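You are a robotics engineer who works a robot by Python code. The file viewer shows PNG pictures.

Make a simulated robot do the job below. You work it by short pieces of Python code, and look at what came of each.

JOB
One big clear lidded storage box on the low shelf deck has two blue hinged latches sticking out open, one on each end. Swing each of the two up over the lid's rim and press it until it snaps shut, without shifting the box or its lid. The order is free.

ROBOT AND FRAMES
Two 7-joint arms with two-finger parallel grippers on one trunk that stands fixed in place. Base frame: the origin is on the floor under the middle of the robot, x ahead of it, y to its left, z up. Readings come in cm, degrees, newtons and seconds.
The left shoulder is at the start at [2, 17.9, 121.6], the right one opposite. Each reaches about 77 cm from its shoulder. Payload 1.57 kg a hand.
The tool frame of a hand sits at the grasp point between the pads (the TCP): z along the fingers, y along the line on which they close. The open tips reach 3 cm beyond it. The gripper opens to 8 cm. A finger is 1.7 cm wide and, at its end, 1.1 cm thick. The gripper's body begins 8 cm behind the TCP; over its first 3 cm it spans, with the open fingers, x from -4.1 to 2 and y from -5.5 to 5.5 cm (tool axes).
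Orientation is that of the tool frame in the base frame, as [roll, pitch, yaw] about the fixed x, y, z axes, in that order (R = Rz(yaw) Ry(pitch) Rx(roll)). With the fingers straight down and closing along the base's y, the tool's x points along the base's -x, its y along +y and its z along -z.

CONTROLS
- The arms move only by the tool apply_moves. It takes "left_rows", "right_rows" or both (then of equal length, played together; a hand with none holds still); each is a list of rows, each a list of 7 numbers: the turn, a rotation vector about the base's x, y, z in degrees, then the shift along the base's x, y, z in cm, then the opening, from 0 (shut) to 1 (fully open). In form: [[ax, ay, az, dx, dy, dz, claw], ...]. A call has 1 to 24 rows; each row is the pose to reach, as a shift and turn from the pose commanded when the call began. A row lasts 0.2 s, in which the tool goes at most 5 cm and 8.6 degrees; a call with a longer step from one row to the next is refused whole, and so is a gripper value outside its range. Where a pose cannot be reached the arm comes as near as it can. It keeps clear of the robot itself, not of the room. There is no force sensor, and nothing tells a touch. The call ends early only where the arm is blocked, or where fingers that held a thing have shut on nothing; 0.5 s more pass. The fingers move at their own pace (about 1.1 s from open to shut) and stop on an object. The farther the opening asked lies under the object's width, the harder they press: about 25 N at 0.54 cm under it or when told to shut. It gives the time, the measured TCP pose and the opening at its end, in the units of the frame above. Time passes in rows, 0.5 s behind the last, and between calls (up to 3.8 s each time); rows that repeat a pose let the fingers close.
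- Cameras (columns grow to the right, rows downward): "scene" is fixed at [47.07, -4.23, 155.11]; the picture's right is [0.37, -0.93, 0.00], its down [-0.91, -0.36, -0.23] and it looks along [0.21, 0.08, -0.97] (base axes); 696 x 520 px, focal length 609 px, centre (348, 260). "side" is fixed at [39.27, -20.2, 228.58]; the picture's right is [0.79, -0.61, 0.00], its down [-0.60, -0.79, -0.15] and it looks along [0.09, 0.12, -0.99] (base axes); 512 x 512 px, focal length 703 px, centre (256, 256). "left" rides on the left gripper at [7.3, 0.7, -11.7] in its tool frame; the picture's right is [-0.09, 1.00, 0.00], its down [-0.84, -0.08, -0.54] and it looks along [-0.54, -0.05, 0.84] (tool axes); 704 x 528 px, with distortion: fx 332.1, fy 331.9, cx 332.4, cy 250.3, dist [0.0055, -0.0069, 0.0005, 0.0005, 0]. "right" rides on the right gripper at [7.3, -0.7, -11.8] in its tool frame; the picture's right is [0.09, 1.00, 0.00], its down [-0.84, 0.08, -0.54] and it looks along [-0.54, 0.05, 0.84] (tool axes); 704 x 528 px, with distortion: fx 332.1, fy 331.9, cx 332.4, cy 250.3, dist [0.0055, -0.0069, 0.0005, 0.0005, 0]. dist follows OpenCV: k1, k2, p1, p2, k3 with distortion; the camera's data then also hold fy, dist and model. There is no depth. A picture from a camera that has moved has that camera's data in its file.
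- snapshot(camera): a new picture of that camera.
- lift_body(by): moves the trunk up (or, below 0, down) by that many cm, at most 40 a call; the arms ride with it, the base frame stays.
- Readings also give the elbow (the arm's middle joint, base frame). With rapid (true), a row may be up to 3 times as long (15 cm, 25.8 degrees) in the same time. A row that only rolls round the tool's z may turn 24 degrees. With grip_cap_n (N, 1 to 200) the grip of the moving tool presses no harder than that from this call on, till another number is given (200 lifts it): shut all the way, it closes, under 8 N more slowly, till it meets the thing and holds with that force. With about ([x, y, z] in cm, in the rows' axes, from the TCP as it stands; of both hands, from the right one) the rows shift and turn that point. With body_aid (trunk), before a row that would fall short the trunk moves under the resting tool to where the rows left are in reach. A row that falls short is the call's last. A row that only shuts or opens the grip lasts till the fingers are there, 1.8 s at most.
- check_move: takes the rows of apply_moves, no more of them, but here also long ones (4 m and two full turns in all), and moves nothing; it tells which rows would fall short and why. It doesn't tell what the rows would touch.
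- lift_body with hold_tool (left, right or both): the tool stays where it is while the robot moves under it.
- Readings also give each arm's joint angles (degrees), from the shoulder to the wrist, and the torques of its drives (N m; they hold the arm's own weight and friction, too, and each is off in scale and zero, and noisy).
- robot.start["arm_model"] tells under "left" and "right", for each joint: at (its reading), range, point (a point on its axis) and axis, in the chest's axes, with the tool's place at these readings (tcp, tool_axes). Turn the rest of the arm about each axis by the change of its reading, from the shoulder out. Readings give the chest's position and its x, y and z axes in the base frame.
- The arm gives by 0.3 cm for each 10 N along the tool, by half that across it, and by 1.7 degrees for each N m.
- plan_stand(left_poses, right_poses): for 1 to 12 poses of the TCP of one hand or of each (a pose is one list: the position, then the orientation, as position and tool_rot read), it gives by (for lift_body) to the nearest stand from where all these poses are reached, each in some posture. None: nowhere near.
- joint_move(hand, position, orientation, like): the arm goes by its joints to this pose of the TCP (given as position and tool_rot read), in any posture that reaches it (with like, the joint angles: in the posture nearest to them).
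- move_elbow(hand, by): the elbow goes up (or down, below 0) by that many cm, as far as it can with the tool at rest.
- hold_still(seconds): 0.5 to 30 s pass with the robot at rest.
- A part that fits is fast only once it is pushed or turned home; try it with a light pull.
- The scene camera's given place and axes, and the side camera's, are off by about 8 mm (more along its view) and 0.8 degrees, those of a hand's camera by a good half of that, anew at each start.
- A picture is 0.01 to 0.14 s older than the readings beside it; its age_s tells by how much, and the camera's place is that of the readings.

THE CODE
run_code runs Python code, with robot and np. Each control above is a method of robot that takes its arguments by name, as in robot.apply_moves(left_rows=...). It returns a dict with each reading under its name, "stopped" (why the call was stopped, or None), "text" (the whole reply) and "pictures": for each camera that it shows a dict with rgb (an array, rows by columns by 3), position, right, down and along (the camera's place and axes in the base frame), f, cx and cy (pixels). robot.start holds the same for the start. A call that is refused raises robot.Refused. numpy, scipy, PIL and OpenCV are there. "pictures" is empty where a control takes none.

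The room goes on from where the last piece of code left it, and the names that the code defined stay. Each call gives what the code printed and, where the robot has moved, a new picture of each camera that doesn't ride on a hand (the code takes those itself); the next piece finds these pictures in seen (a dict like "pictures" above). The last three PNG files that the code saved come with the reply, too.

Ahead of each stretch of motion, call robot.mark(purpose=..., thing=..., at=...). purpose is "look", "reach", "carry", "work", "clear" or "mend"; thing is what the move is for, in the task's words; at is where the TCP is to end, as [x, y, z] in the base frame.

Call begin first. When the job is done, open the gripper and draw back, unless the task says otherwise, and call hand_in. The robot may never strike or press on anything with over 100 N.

Request:
begin()

```text
The code runs in /workdir/runs/start0.
clock: 0.0
left_position: [46.73, 24.17, 80.01]
left_tool_rot: [180.0, 0.0, 179.9]
left_width: 7.98
left_joint angles: [45.5, 34.0, -51.2, 67.6, 53.6, -84.8, 22.7]
left_joint torques: [9.59, 3.61, 4.61, 3.75, 0.09, -0.04, 0.12]
left_elbow: [21.47, 32.2, 105.4]
right_position: [40.52, -22.05, 86.8]
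right_tool_rot: [179.9, 0.0, 179.9]
right_width: 8.01
right_joint angles: [58.7, 51.2, -73.9, 97.4, -110.1, 83.8, -135.4]
right_joint torques: [11.35, 1.23, 7.48, 2.31, 0.01, -0.28, 0.27]
right_elbow: [19.5, -39.0, 111.6]
trunk travel left (down, up): [-26.9, 30.1]
chest position: [-0.02, 0.04, 121.5]
chest axes: [[1.0, -0.0004, 0.0], [0.0004, 1.0, 0.0], [0.0, 0.0, 1.0]]
at 0 s; pictures: scene, side
```

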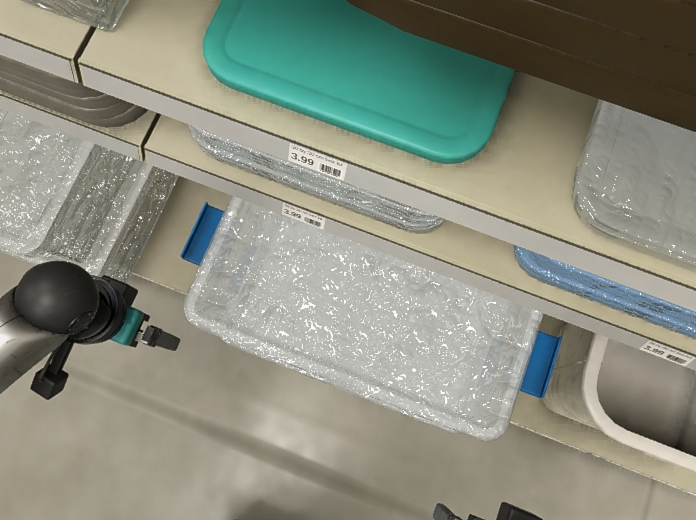

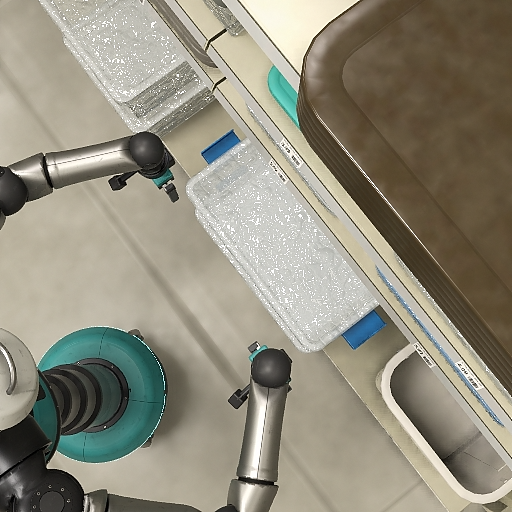

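```python
from PIL import Image
import json
print(robot.start.keys())
print(robot.start['text'])
print(robot.start['arm_model'])
P={}
for c in ['scene','side','left','right']:
    r=robot.snapshot(camera=c)
    P[c]=r['pictures'][c]
    print(c,{k:v for k,v in P[c].items() if k!='rgb'})
    Image.fromarray(P[c]['rgb']).save(f'{c}0.png')
```

```text
dict_keys(['stopped', 'text', 'clock', 'left_position', 'left_tool_rot', 'left_width', 'left_joint angles', 'left_joint torques', 'left_elbow', 'right_position', 'right_tool_rot', 'right_width', 'right_joint angles', 'right_joint torques', 'right_elbow', 'trunk travel left (down, up)', 'chest position', 'chest axes', 'pictures', 'arm_model'])
clock: 0.0
left_position: [46.73, 24.17, 80.01]
left_tool_rot: [180.0, 0.0, 179.9]
left_width: 7.98
left_joint angles: [45.5, 34.0, -51.2, 67.6, 53.6, -84.8, 22.7]
left_joint torques: [9.59, 3.61, 4.61, 3.75, 0.09, -0.04, 0.12]
left_elbow: [21.47, 32.2, 105.4]
right_position: [40.52, -22.05, 86.8]
right_tool_rot: [179.9, 0.0, 179.9]
right_width: 8.01
right_joint angles: [58.7, 51.2, -73.9, 97.4, -110.1, 83.8, -135.4]
right_joint torques: [11.35, 1.23, 7.48, 2.31, 0.01, -0.28, 0.27]
right_elbow: [19.5, -39.0, 111.6]
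trunk travel left (down, up): [-26.9, 30.1]
chest position: [-0.02, 0.04, 121.5]
chest axes: [[1.0, -0.0004, 0.0], [0.0004, 1.0, 0.0], [0.0, 0.0, 1.0]]
{'left': {'at': [45.46, 34.02, -51.2, 67.64, 53.59, -84.79, 22.71], 'range': [[-66.0, 170.0], [-23.0, 147.0], [-147.0, 147.0], [2.0, 144.0], [-164.0, 164.0], [-115.0, 115.0], [-172.0, 172.0]], 'point': [[2.0, 11.32, 0.0], [2.0, 17.92, 0.0], [7.16, 22.81, -5.08], [21.33, 32.39, -16.53], [29.97, 31.24, -18.99], [46.76, 24.21, -20.65], [46.76, 24.21, -26.15]], 'axis': [[0.0, -1.0, 0.0], [0.7015, 0.0, 0.7127], [-0.5907, -0.5595, 0.5814], [-0.2968, -0.5193, -0.8014], [-0.9186, 0.3845, 0.091], [-0.3861, -0.9225, 0.0002], [0.0002, 0.0001, 1.0]], 'slides': [False, False, False, False, False, False, False], 'tcp': [46.75, 24.21, -41.65], 'tool_axes': [[-1.0, 0.0001, 0.0002], [0.0001, 1.0, -0.0001], [-0.0002, -0.0001, -1.0]]}, 'right': {'at': [58.71, 51.18, -73.93, 97.42, -110.14, 83.75, -135.36], 'range': [[-66.0, 170.0], [-23.0, 147.0], [-147.0, 147.0], [2.0, 144.0], [-164.0, 164.0], [-115.0, 115.0], [-172.0, 172.0]], 'point': [[2.0, -11.32, 0.0], [2.0, -17.92, 0.0], [6.68, -24.73, -2.84], [19.82, -38.9, -9.91], [27.7, -34.87, -11.82], [40.64, -22.11, -13.81], [40.63, -22.11, -19.31]], 'axis': [[0.0, -1.0, 0.0], [-0.5193, 0.0, -0.8546], [0.5357, -0.7791, -0.3256], [0.3147, -0.1735, 0.9332], [0.7078, 0.698, -0.1089], [-0.7021, 0.7121, 0.0002], [-0.0002, 0.0001, -1.0]], 'slides': [False, False, False, False, False, False, False], 'tcp': [40.63, -22.11, -34.81], 'tool_axes': [[-1.0, 0.0007, 0.0002], [0.0007, 1.0, 0.0001], [-0.0002, 0.0001, -1.0]]}}
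scene {'position': array([ 47.07,  -4.23, 155.11]), 'right': array([ 0.3674, -0.9301,  0.    ]), 'down': array([-0.9051, -0.3575, -0.2303]), 'along': array([ 0.2142,  0.0846, -0.9731]), 'f': 609.4, 'cx': 348.0, 'cy': 260.0, 'age_s': 0.043}
side {'position': array([ 39.27, -20.2 , 228.58]), 'right': array([ 0.7944, -0.6074,  0.    ]), 'down': array([-0.6003, -0.785 , -0.153 ]), 'along': array([ 0.0929,  0.1215, -0.9882]), 'f': 703.4, 'cx': 256.0, 'cy': 256.0, 'age_s': 0.048}
left {'position': array([39.52, 24.91, 91.75]), 'right': array([ 0.0924,  0.9957, -0.0012]), 'down': array([ 0.8367, -0.0771,  0.5422]), 'along': array([ 0.5399, -0.0511, -0.8402]), 'f': 332.1, 'cx': 332.4, 'cy': 250.3, 'fy': 331.9, 'dist': array([ 0.0055, -0.0069,  0.0005,  0.0005,  0.    ]), 'model': 'radial', 'age_s': 0.041}
right {'position': array([ 33.06, -22.69,  98.57]), 'right': array([-0.0905,  0.9959,  0.0012]), 'down': array([0.8373, 0.0754, 0.5415]), 'along': array([ 0.5391,  0.05  , -0.8407]), 'f': 332.1, 'cx': 332.4, 'cy': 250.3, 'fy': 331.9, 'dist': array([ 0.0055, -0.0069,  0.0005,  0.0005,  0.    ]), 'model': 'radial', 'age_s': 0.022}
at 0 s; pictures: side0.png, left0.png, right0.png
```

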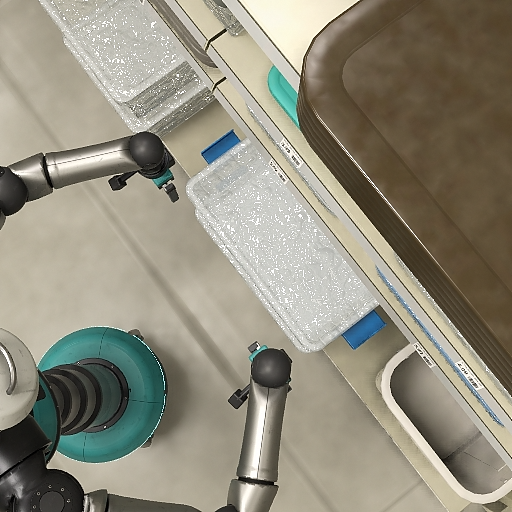

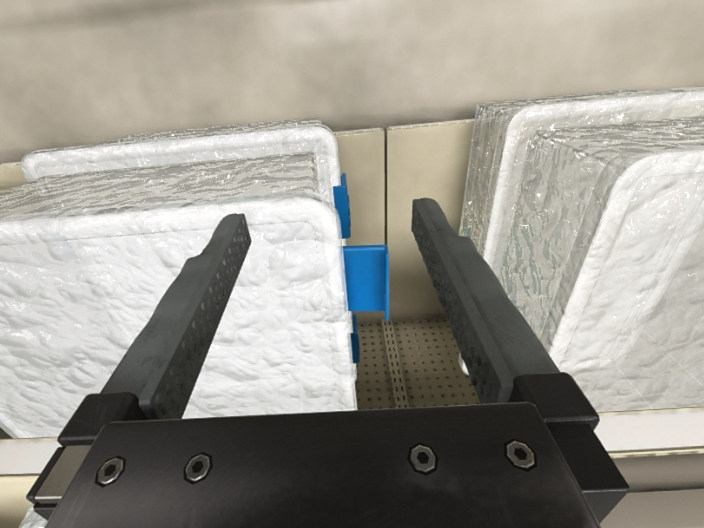

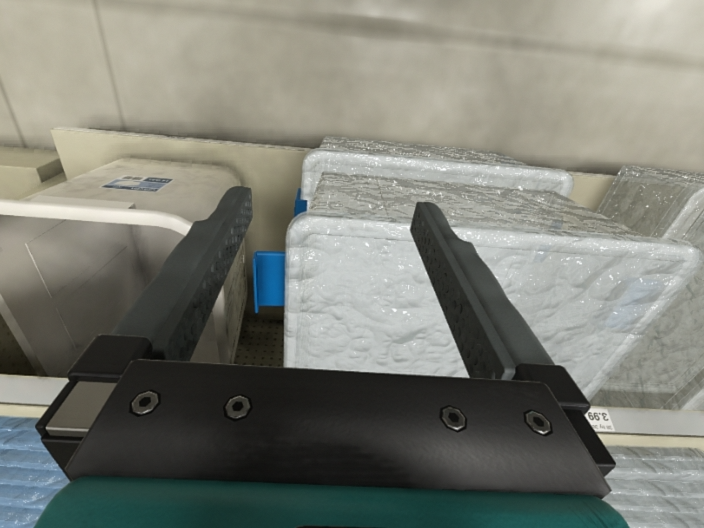

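```python
import cv2
from PIL import ImageDraw
def crop(p,x0,y0,x1,y1,s,name,step=10):
    im=Image.fromarray(p['rgb'][y0:y1,x0:x1]).resize(((x1-x0)*s,(y1-y0)*s),Image.BICUBIC)
    d=ImageDraw.Draw(im)
    for x in range((x0//step+1)*step,x1,step):
        X=(x-x0+0.5)*s
        d.line([(X,0),(X,8)],fill='red'); d.text((X-8,10),str(x),fill='red')
    for y in range((y0//step+1)*step,y1,step):
        Y=(y-y0+0.5)*s
        d.line([(0,Y),(8,Y)],fill='red'); d.text((10,Y-5),str(y),fill='red')
    if name: im.save(name)
    return im
def cat(ims,name):
    W=sum(i.width for i in ims); H=max(i.height for i in ims)
    o=Image.new('RGB',(W,H)); x=0
    for i in ims: o.paste(i,(x,0)); x+=i.width
    o.save(name)
cat([crop(P['scene'],165,185,255,285,8,None),crop(P['scene'],495,315,585,415,8,None)],'a.png')
cat([crop(P['side'],185,110,260,185,10,None),crop(P['side'],325,290,400,365,10,None)],'b.png')
cat([crop(P['left'],310,160,420,380,5,None),crop(P['right'],230,170,340,360,6,None)],'c.png')
```

```text
at 0 s; pictures: a.png, b.png, c.png
```

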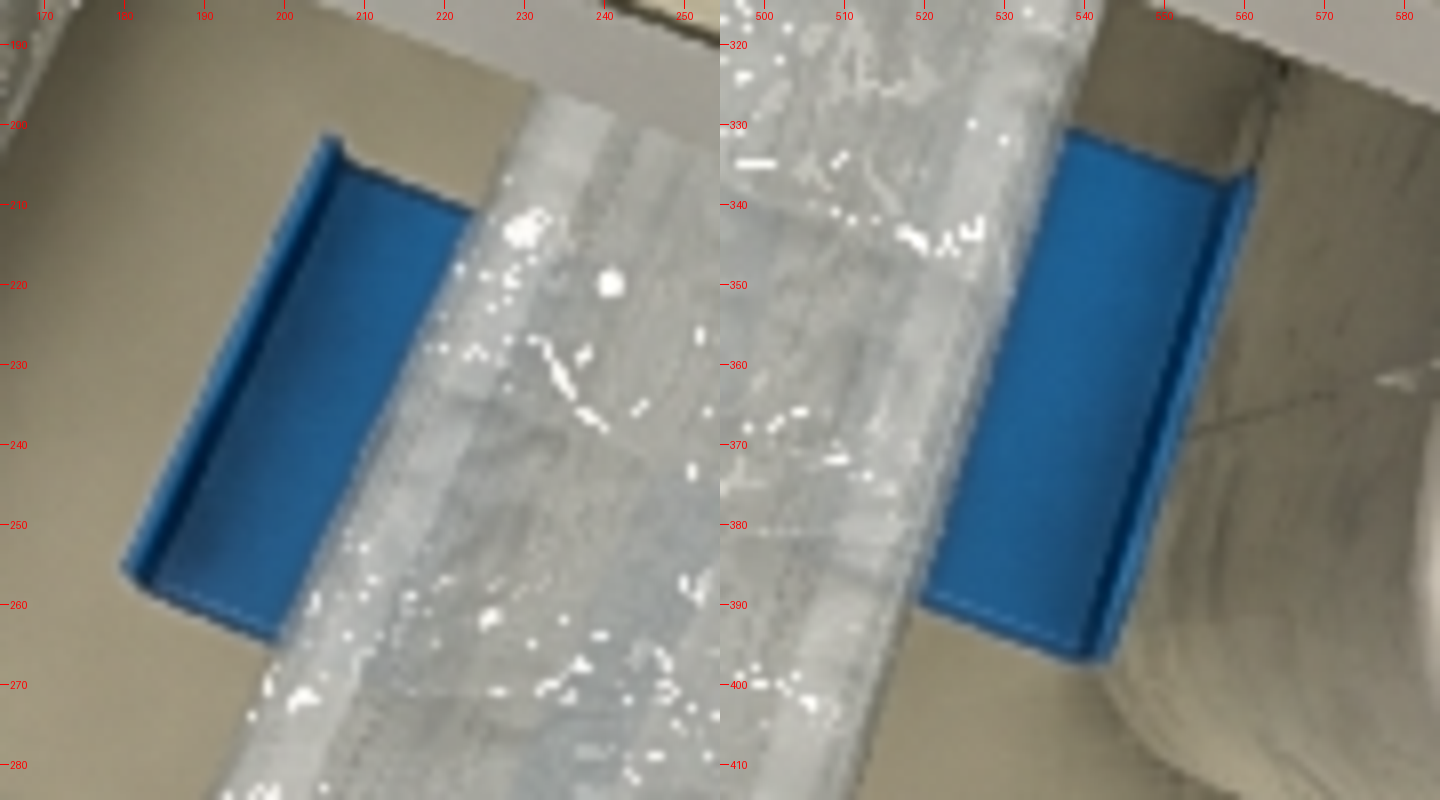

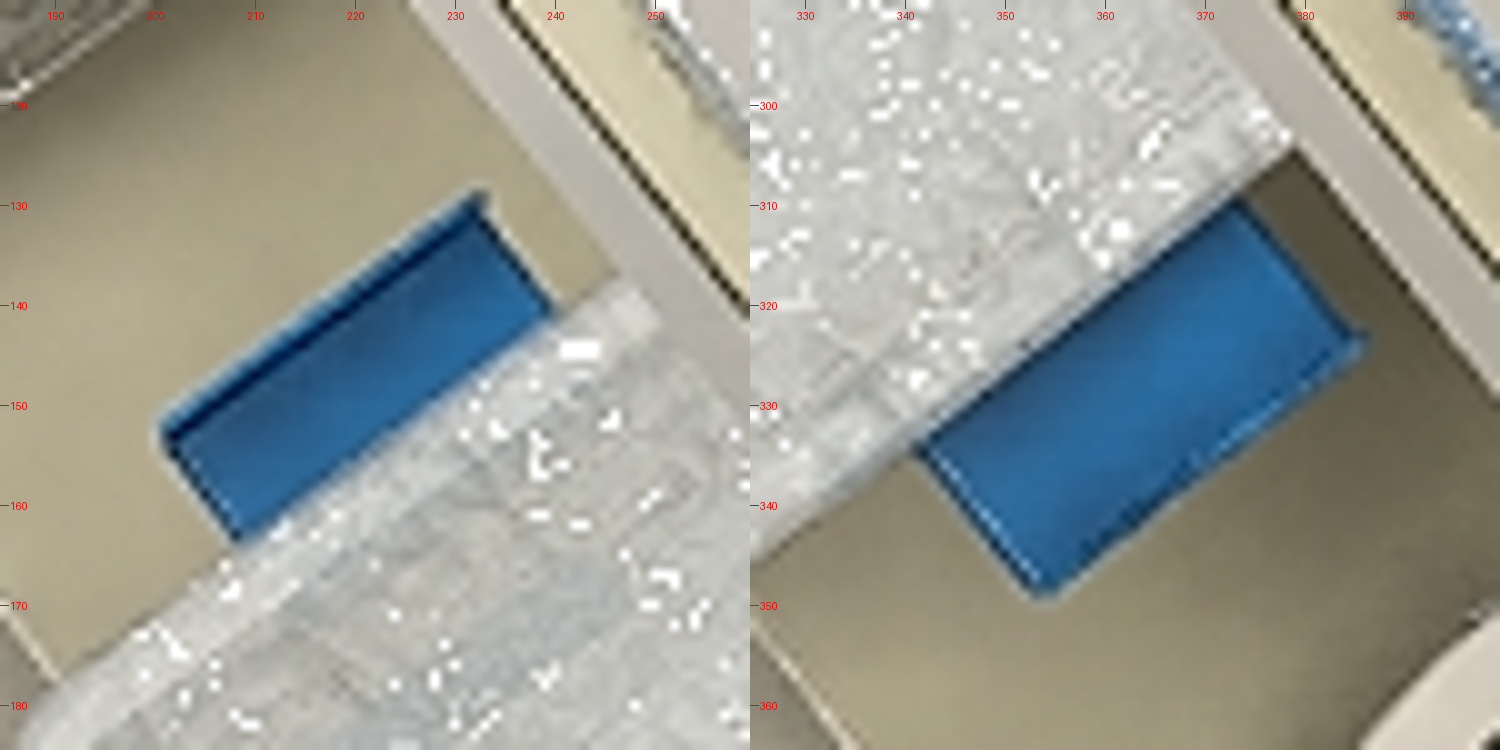

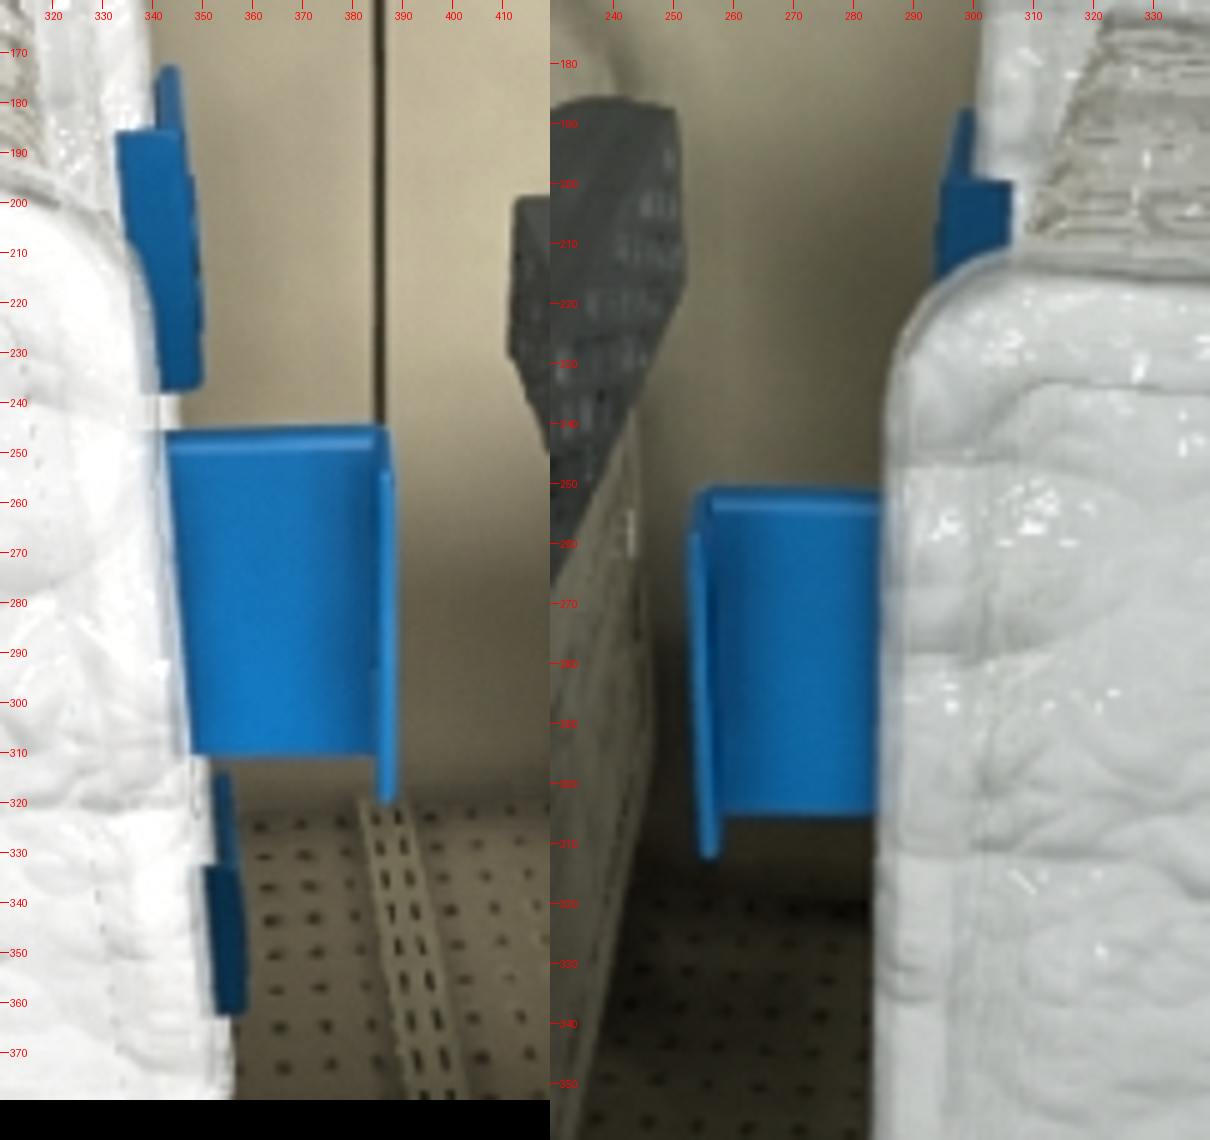

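```python
def ray(p,u,v):
    if 'dist' in p:
        K=np.array([[p['f'],0,p['cx']],[0,p['fy'],p['cy']],[0,0,1]])
        x,y=cv2.undistortPoints(np.array([[[u,v]]],float),K,np.array(p['dist']))[0,0]
    else:
        x=(u-p['cx'])/p['f']; y=(v-p['cy'])/p['f']
    d=p['along']+x*p['right']+y*p['down']
    return np.array(p['position'],float),d/np.linalg.norm(d)
def proj(p,X):
    d=np.array(X,float)-p['position']
    z=d@p['along']; x=d@p['right']/z; y=d@p['down']/z
    if 'dist' in p:
        k1,k2,p1,p2,k3=p['dist']; r2=x*x+y*y
        s=1+k1*r2+k2*r2*r2
        x,y=x*s+2*p1*x*y+p2*(r2+2*x*x), y*s+p1*(r2+2*y*y)+2*p2*x*y
    return np.array([p['cx']+p['f']*x,p['cy']+p.get('fy',p['f'])*y]).T
def tri(obs):
    A=np.zeros((3,3)); b=np.zeros(3)
    for p,u,v in obs:
        o,d=ray(p,u,v); M=np.eye(3)-np.outer(d,d); A+=M; b+=M@o
    X=np.linalg.solve(A,b)
    return X.round(2),[ (proj(p,X)-[u,v]).round(1) for p,u,v in obs]
def onz(p,u,v,z):
    o,d=ray(p,u,v); return (o+d*(z-o[2])/d[2]).round(2)
S,D,L,R=P['scene'],P['side'],P['left'],P['right']
print('L lip near top',tri([(S,180.3,255.3),(D,200.8,152),(L,386.7,254)]))
print('L lip far top',tri([(S,205.8,201.5),(D,232.5,129),(L,386.8,319.5)]))
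print('L plate far at lid',tri([(S,223.5,211),(D,239.7,141),(L,348,310)]))
print('L plate near at lid',tri([(S,199.5,264),(D,209,163.5),(L,343,249)]))
print('R lip near top',tri([(S,542.5,396),(D,354.5,349),(R,253.7,258.5)]))
print('R lip far top',tri([(S,560.5,335.5),(D,385.7,323.5),(R,256,312)]))
print('R plate far at lid',tri([(S,538,330.5),(D,373,309.3),(R,283.7,305)]))
print('R plate near at lid',tri([(S,519.7,389),(D,341.7,334),(R,284.5,254)]))
cat([crop(S,170,260,290,360,6,None),crop(S,440,380,560,460,6,None)],'a.png')
cat([crop(D,170,160,250,240,8,None),crop(D,270,300,350,370,8,None)],'b.png')
Image.fromarray(S['rgb']).resize((1392,1040),Image.BICUBIC).save('c.png')
```

```text
L lip near top (array([59.17, 28.7 , 62.6 ]), [array([ 0.5, -4.3]), array([-1.7,  1.9]), array([-0.8, -0.4])])
L lip far top (array([68.82, 28.72, 62.41]), [array([ 0.8, -4.6]), array([-1.9,  2. ]), array([-0.4, -0.7])])
L plate far at lid (array([68.31, 25.03, 61.63]), [array([ 3.8, -1.7]), array([-1.6,  3.7]), array([7.4, 3.3])])
L plate near at lid (array([58.79, 24.88, 62.49]), [array([ 2.6, -2. ]), array([-1.7,  3.5]), array([6.3, 3.8])])
R lip near top (array([ 59.55, -31.22,  60.76]), [array([ 1.7, -3.2]), array([-2.1,  0.7]), array([-0.9, -0.5])])
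R lip far top (array([ 69.2 , -31.06,  61.04]), [array([ 2. , -2.8]), array([-1.8,  0.7]), array([-0.1, -0.6])])
R plate far at lid (array([ 68.95, -27.19,  59.74]), [array([-2.5, -4.4]), array([-1.,  3.]), array([-1.2,  1. ])])
R plate near at lid (array([ 59.26, -27.19,  60.05]), [array([-2.7, -4.3]), array([-1.2,  2.9]), array([-1.6,  1.6])])
at 0 s; pictures: a.png, b.png, c.png
```

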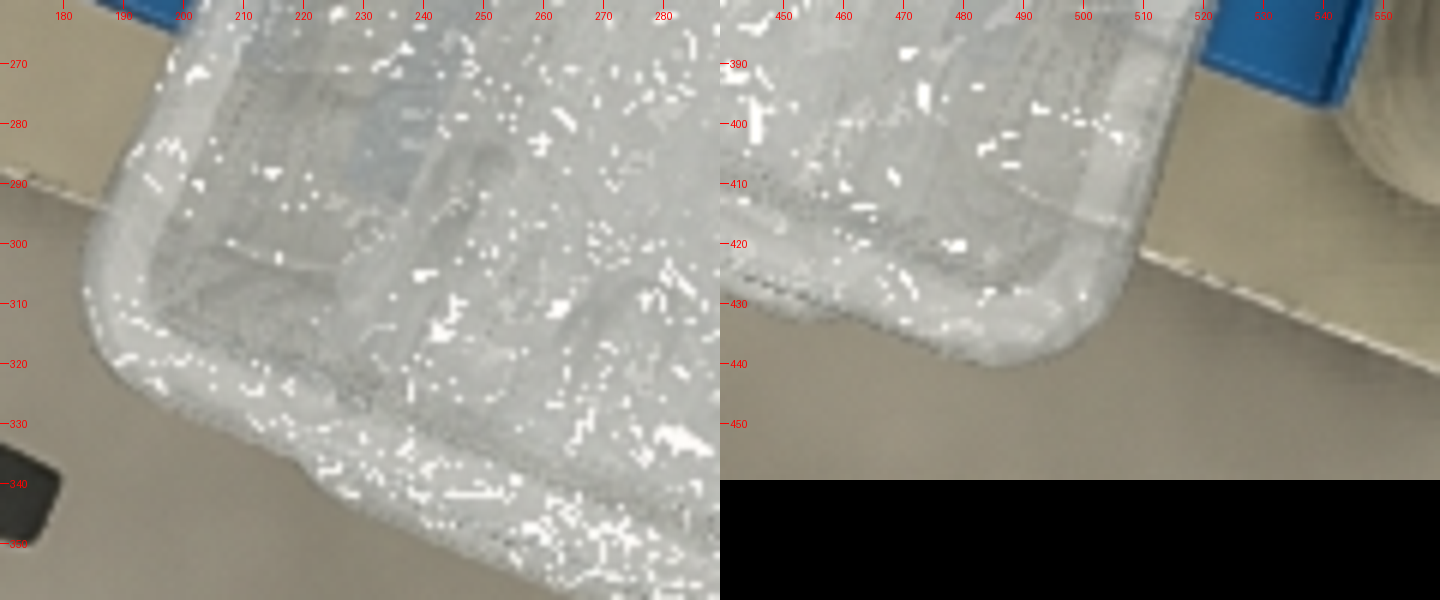

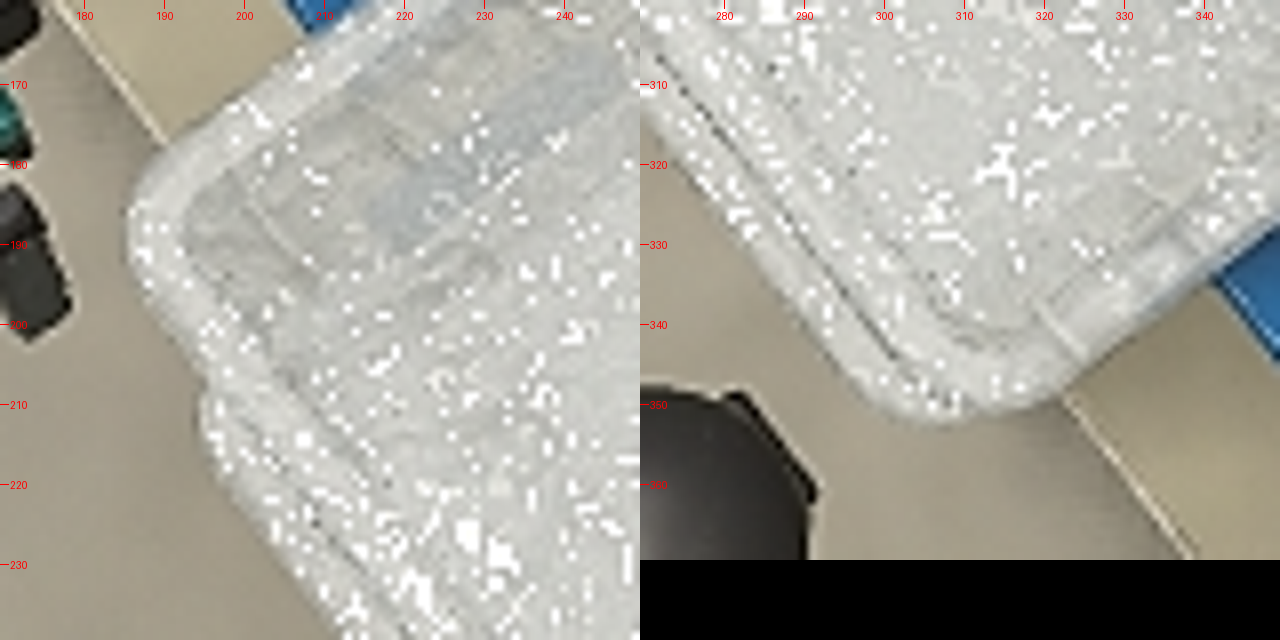

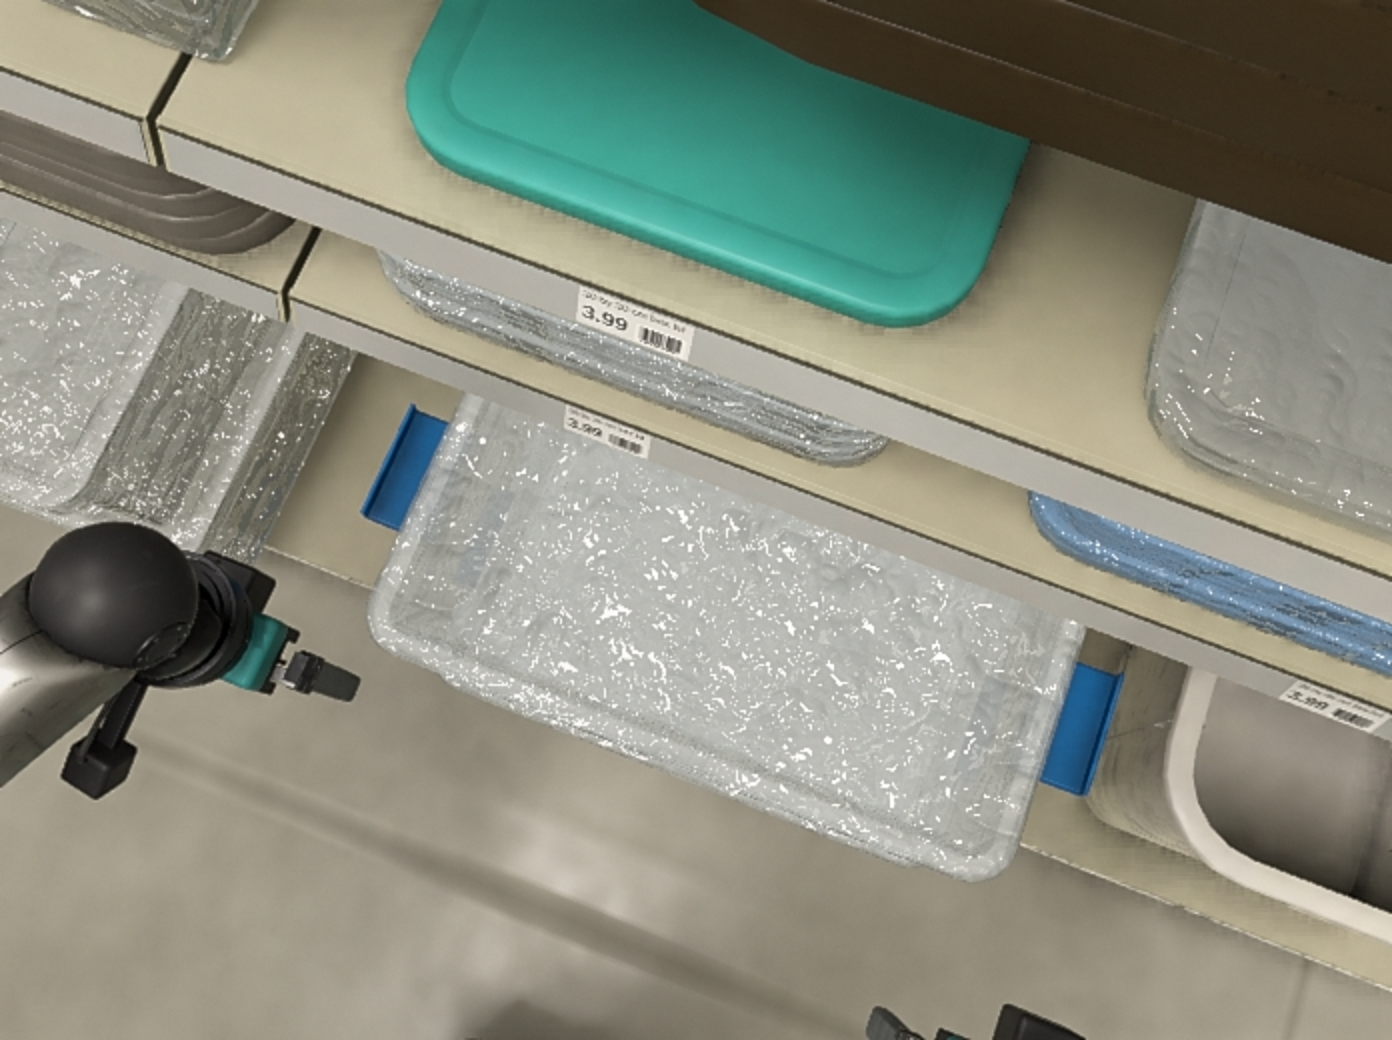

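```python
Image.fromarray(D['rgb']).resize((1536,1536),Image.BICUBIC).save('a.png')
Image.fromarray(L['rgb']).resize((1408,1056),Image.BICUBIC).save('b.png')
Image.fromarray(R['rgb']).resize((1408,1056),Image.BICUBIC).save('c.png')
```

```text
at 0 s; pictures: a.png, b.png, c.png
```

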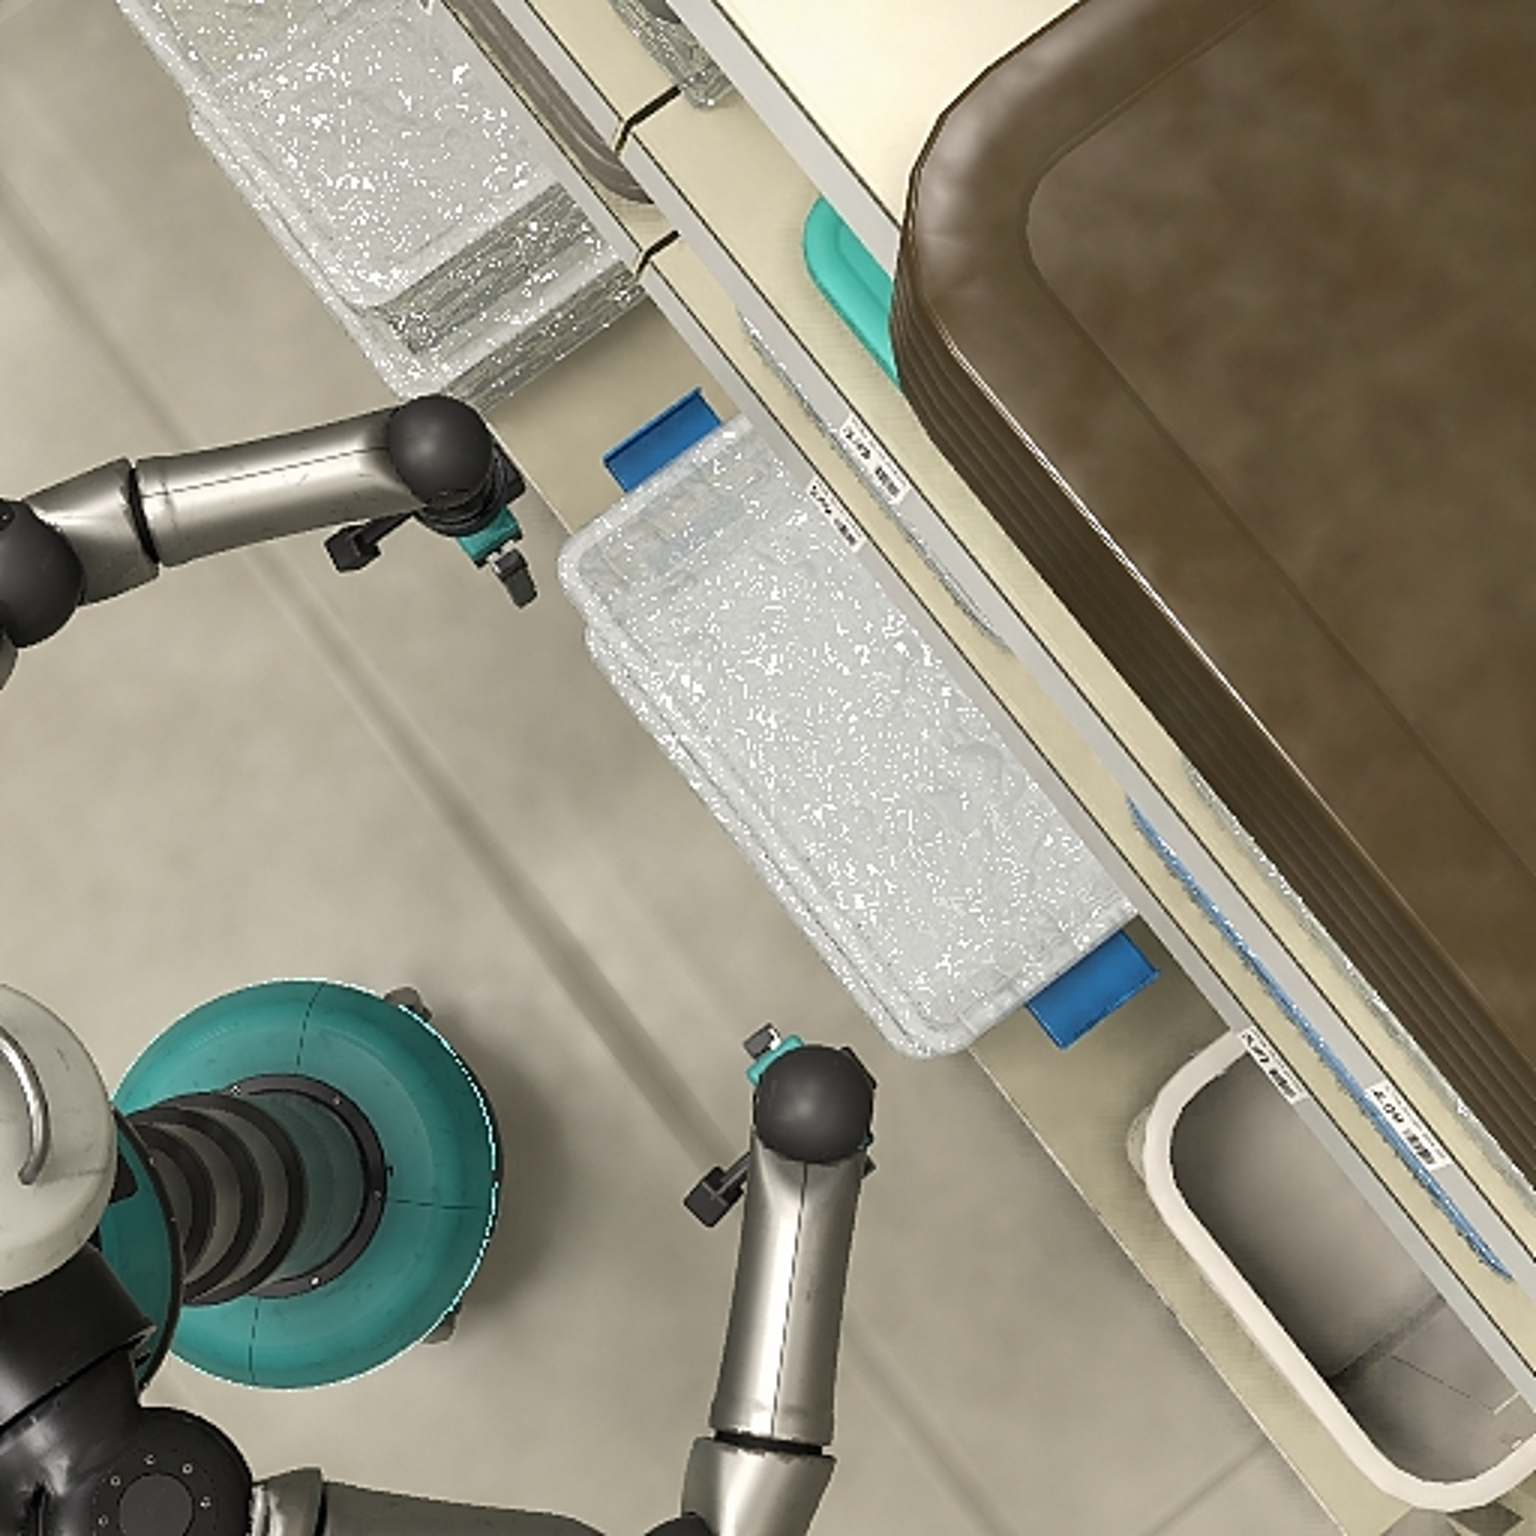

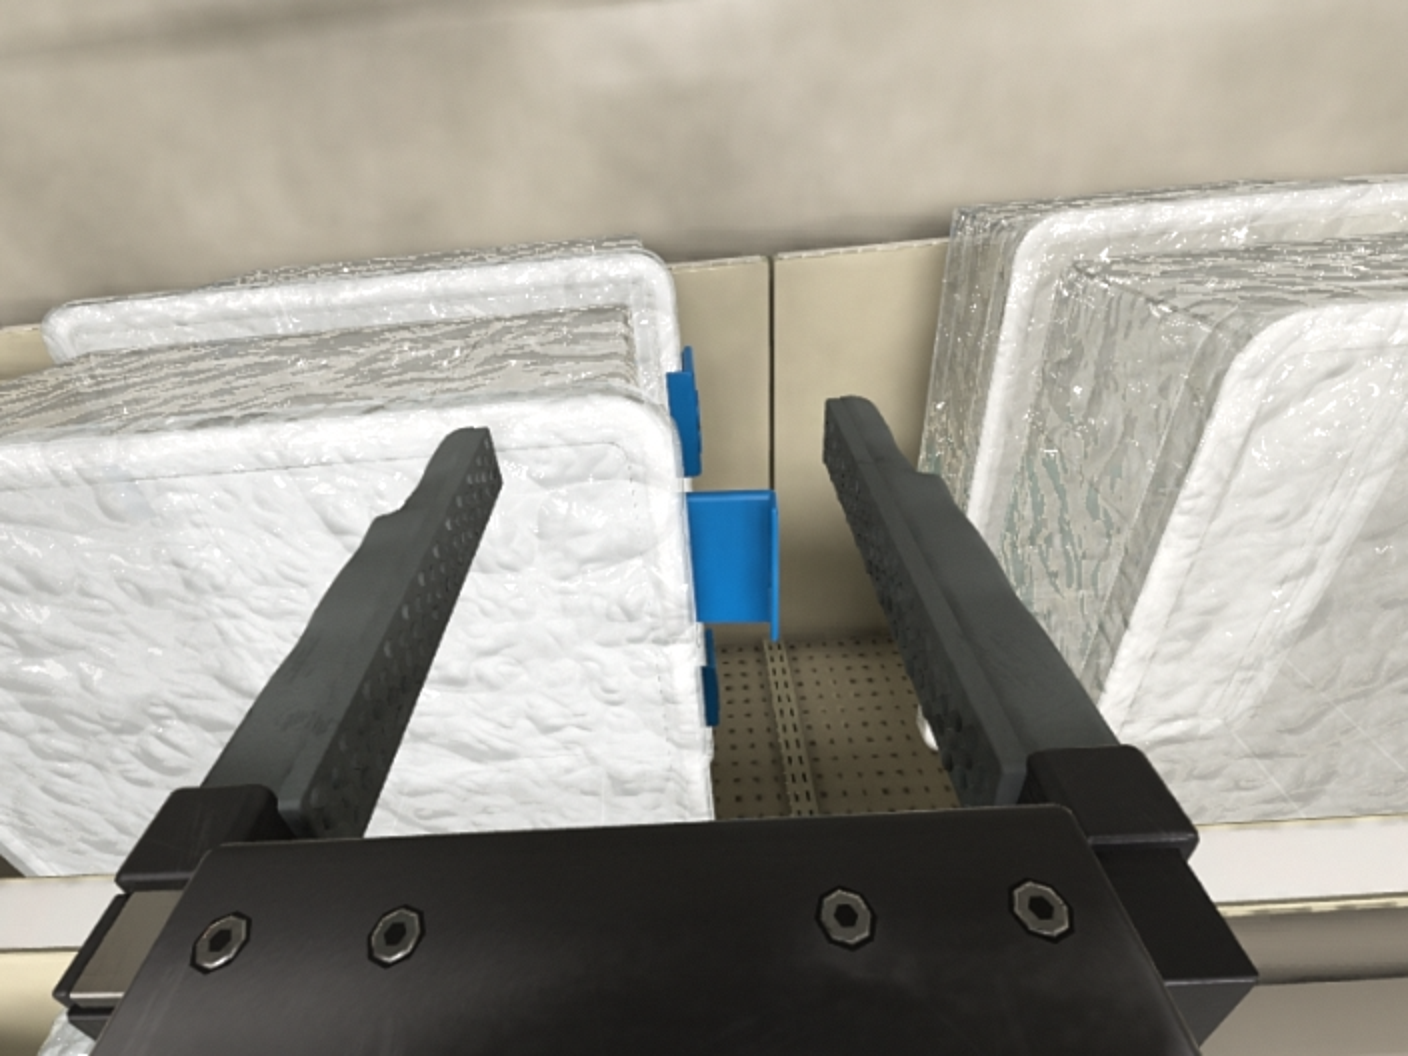

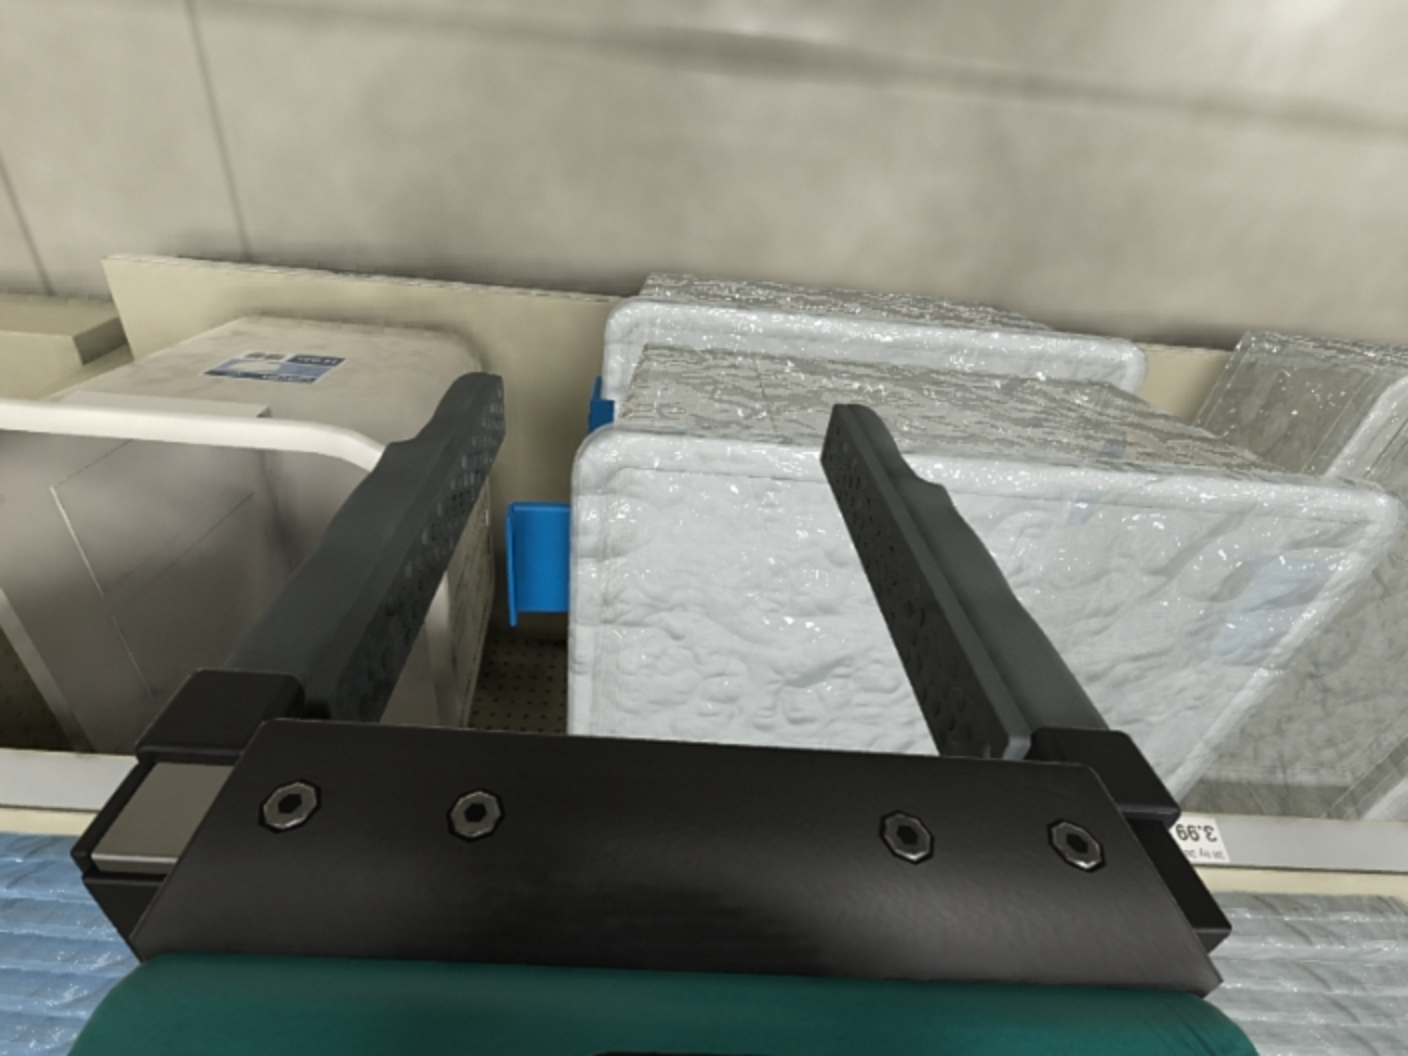

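```python
cat([crop(S,275,195,335,240,9,None),crop(D,260,150,300,195,12,None),crop(R,575,395,625,445,10,None)],'a.png')
cat([crop(S,110,300,190,365,9,None),crop(D,145,160,190,210,12,None)],'b.png')
cat([crop(S,425,490,555,520,8,None),crop(D,240,335,275,365,12,None)],'c.png')
for p in (S,D):
    for X in ([46.73+0.85,24.17-4,77.01],[46.73-0.85,24.17-4,77.01],[46.73+0.85,24.17-5.1,77.01],[46.73-0.85,24.17-5.1,77.01],[40.52+.85,-22.05+5.1,83.8]):
        print(proj(p,X).round(1))
for p,t in ((L,robot.start['left_position']),(R,robot.start['right_position'])):
    for dy in (-4,4):
        for dx in (-.85,.85):
            print(proj(p,np.array(t)+[dx,dy,-3]).round(1))
```

```text
[172.5 328.6]
[166.8 341. ]
[180.3 331.8]
[174.6 344.2]
[436.4 497.3]
[174.9 195. ]
[168.7 199.5]
[177.9 198.8]
[171.7 203.4]
[254.5 345.8]
[247.3 202.7]
[255.  233.1]
[414.2 188.3]
[412.8 220.3]
[249.2 193.3]
[250.7 224.7]
[414.5 207. ]
[407.1 236.9]
at 0 s; pictures: a.png, b.png, c.png
```

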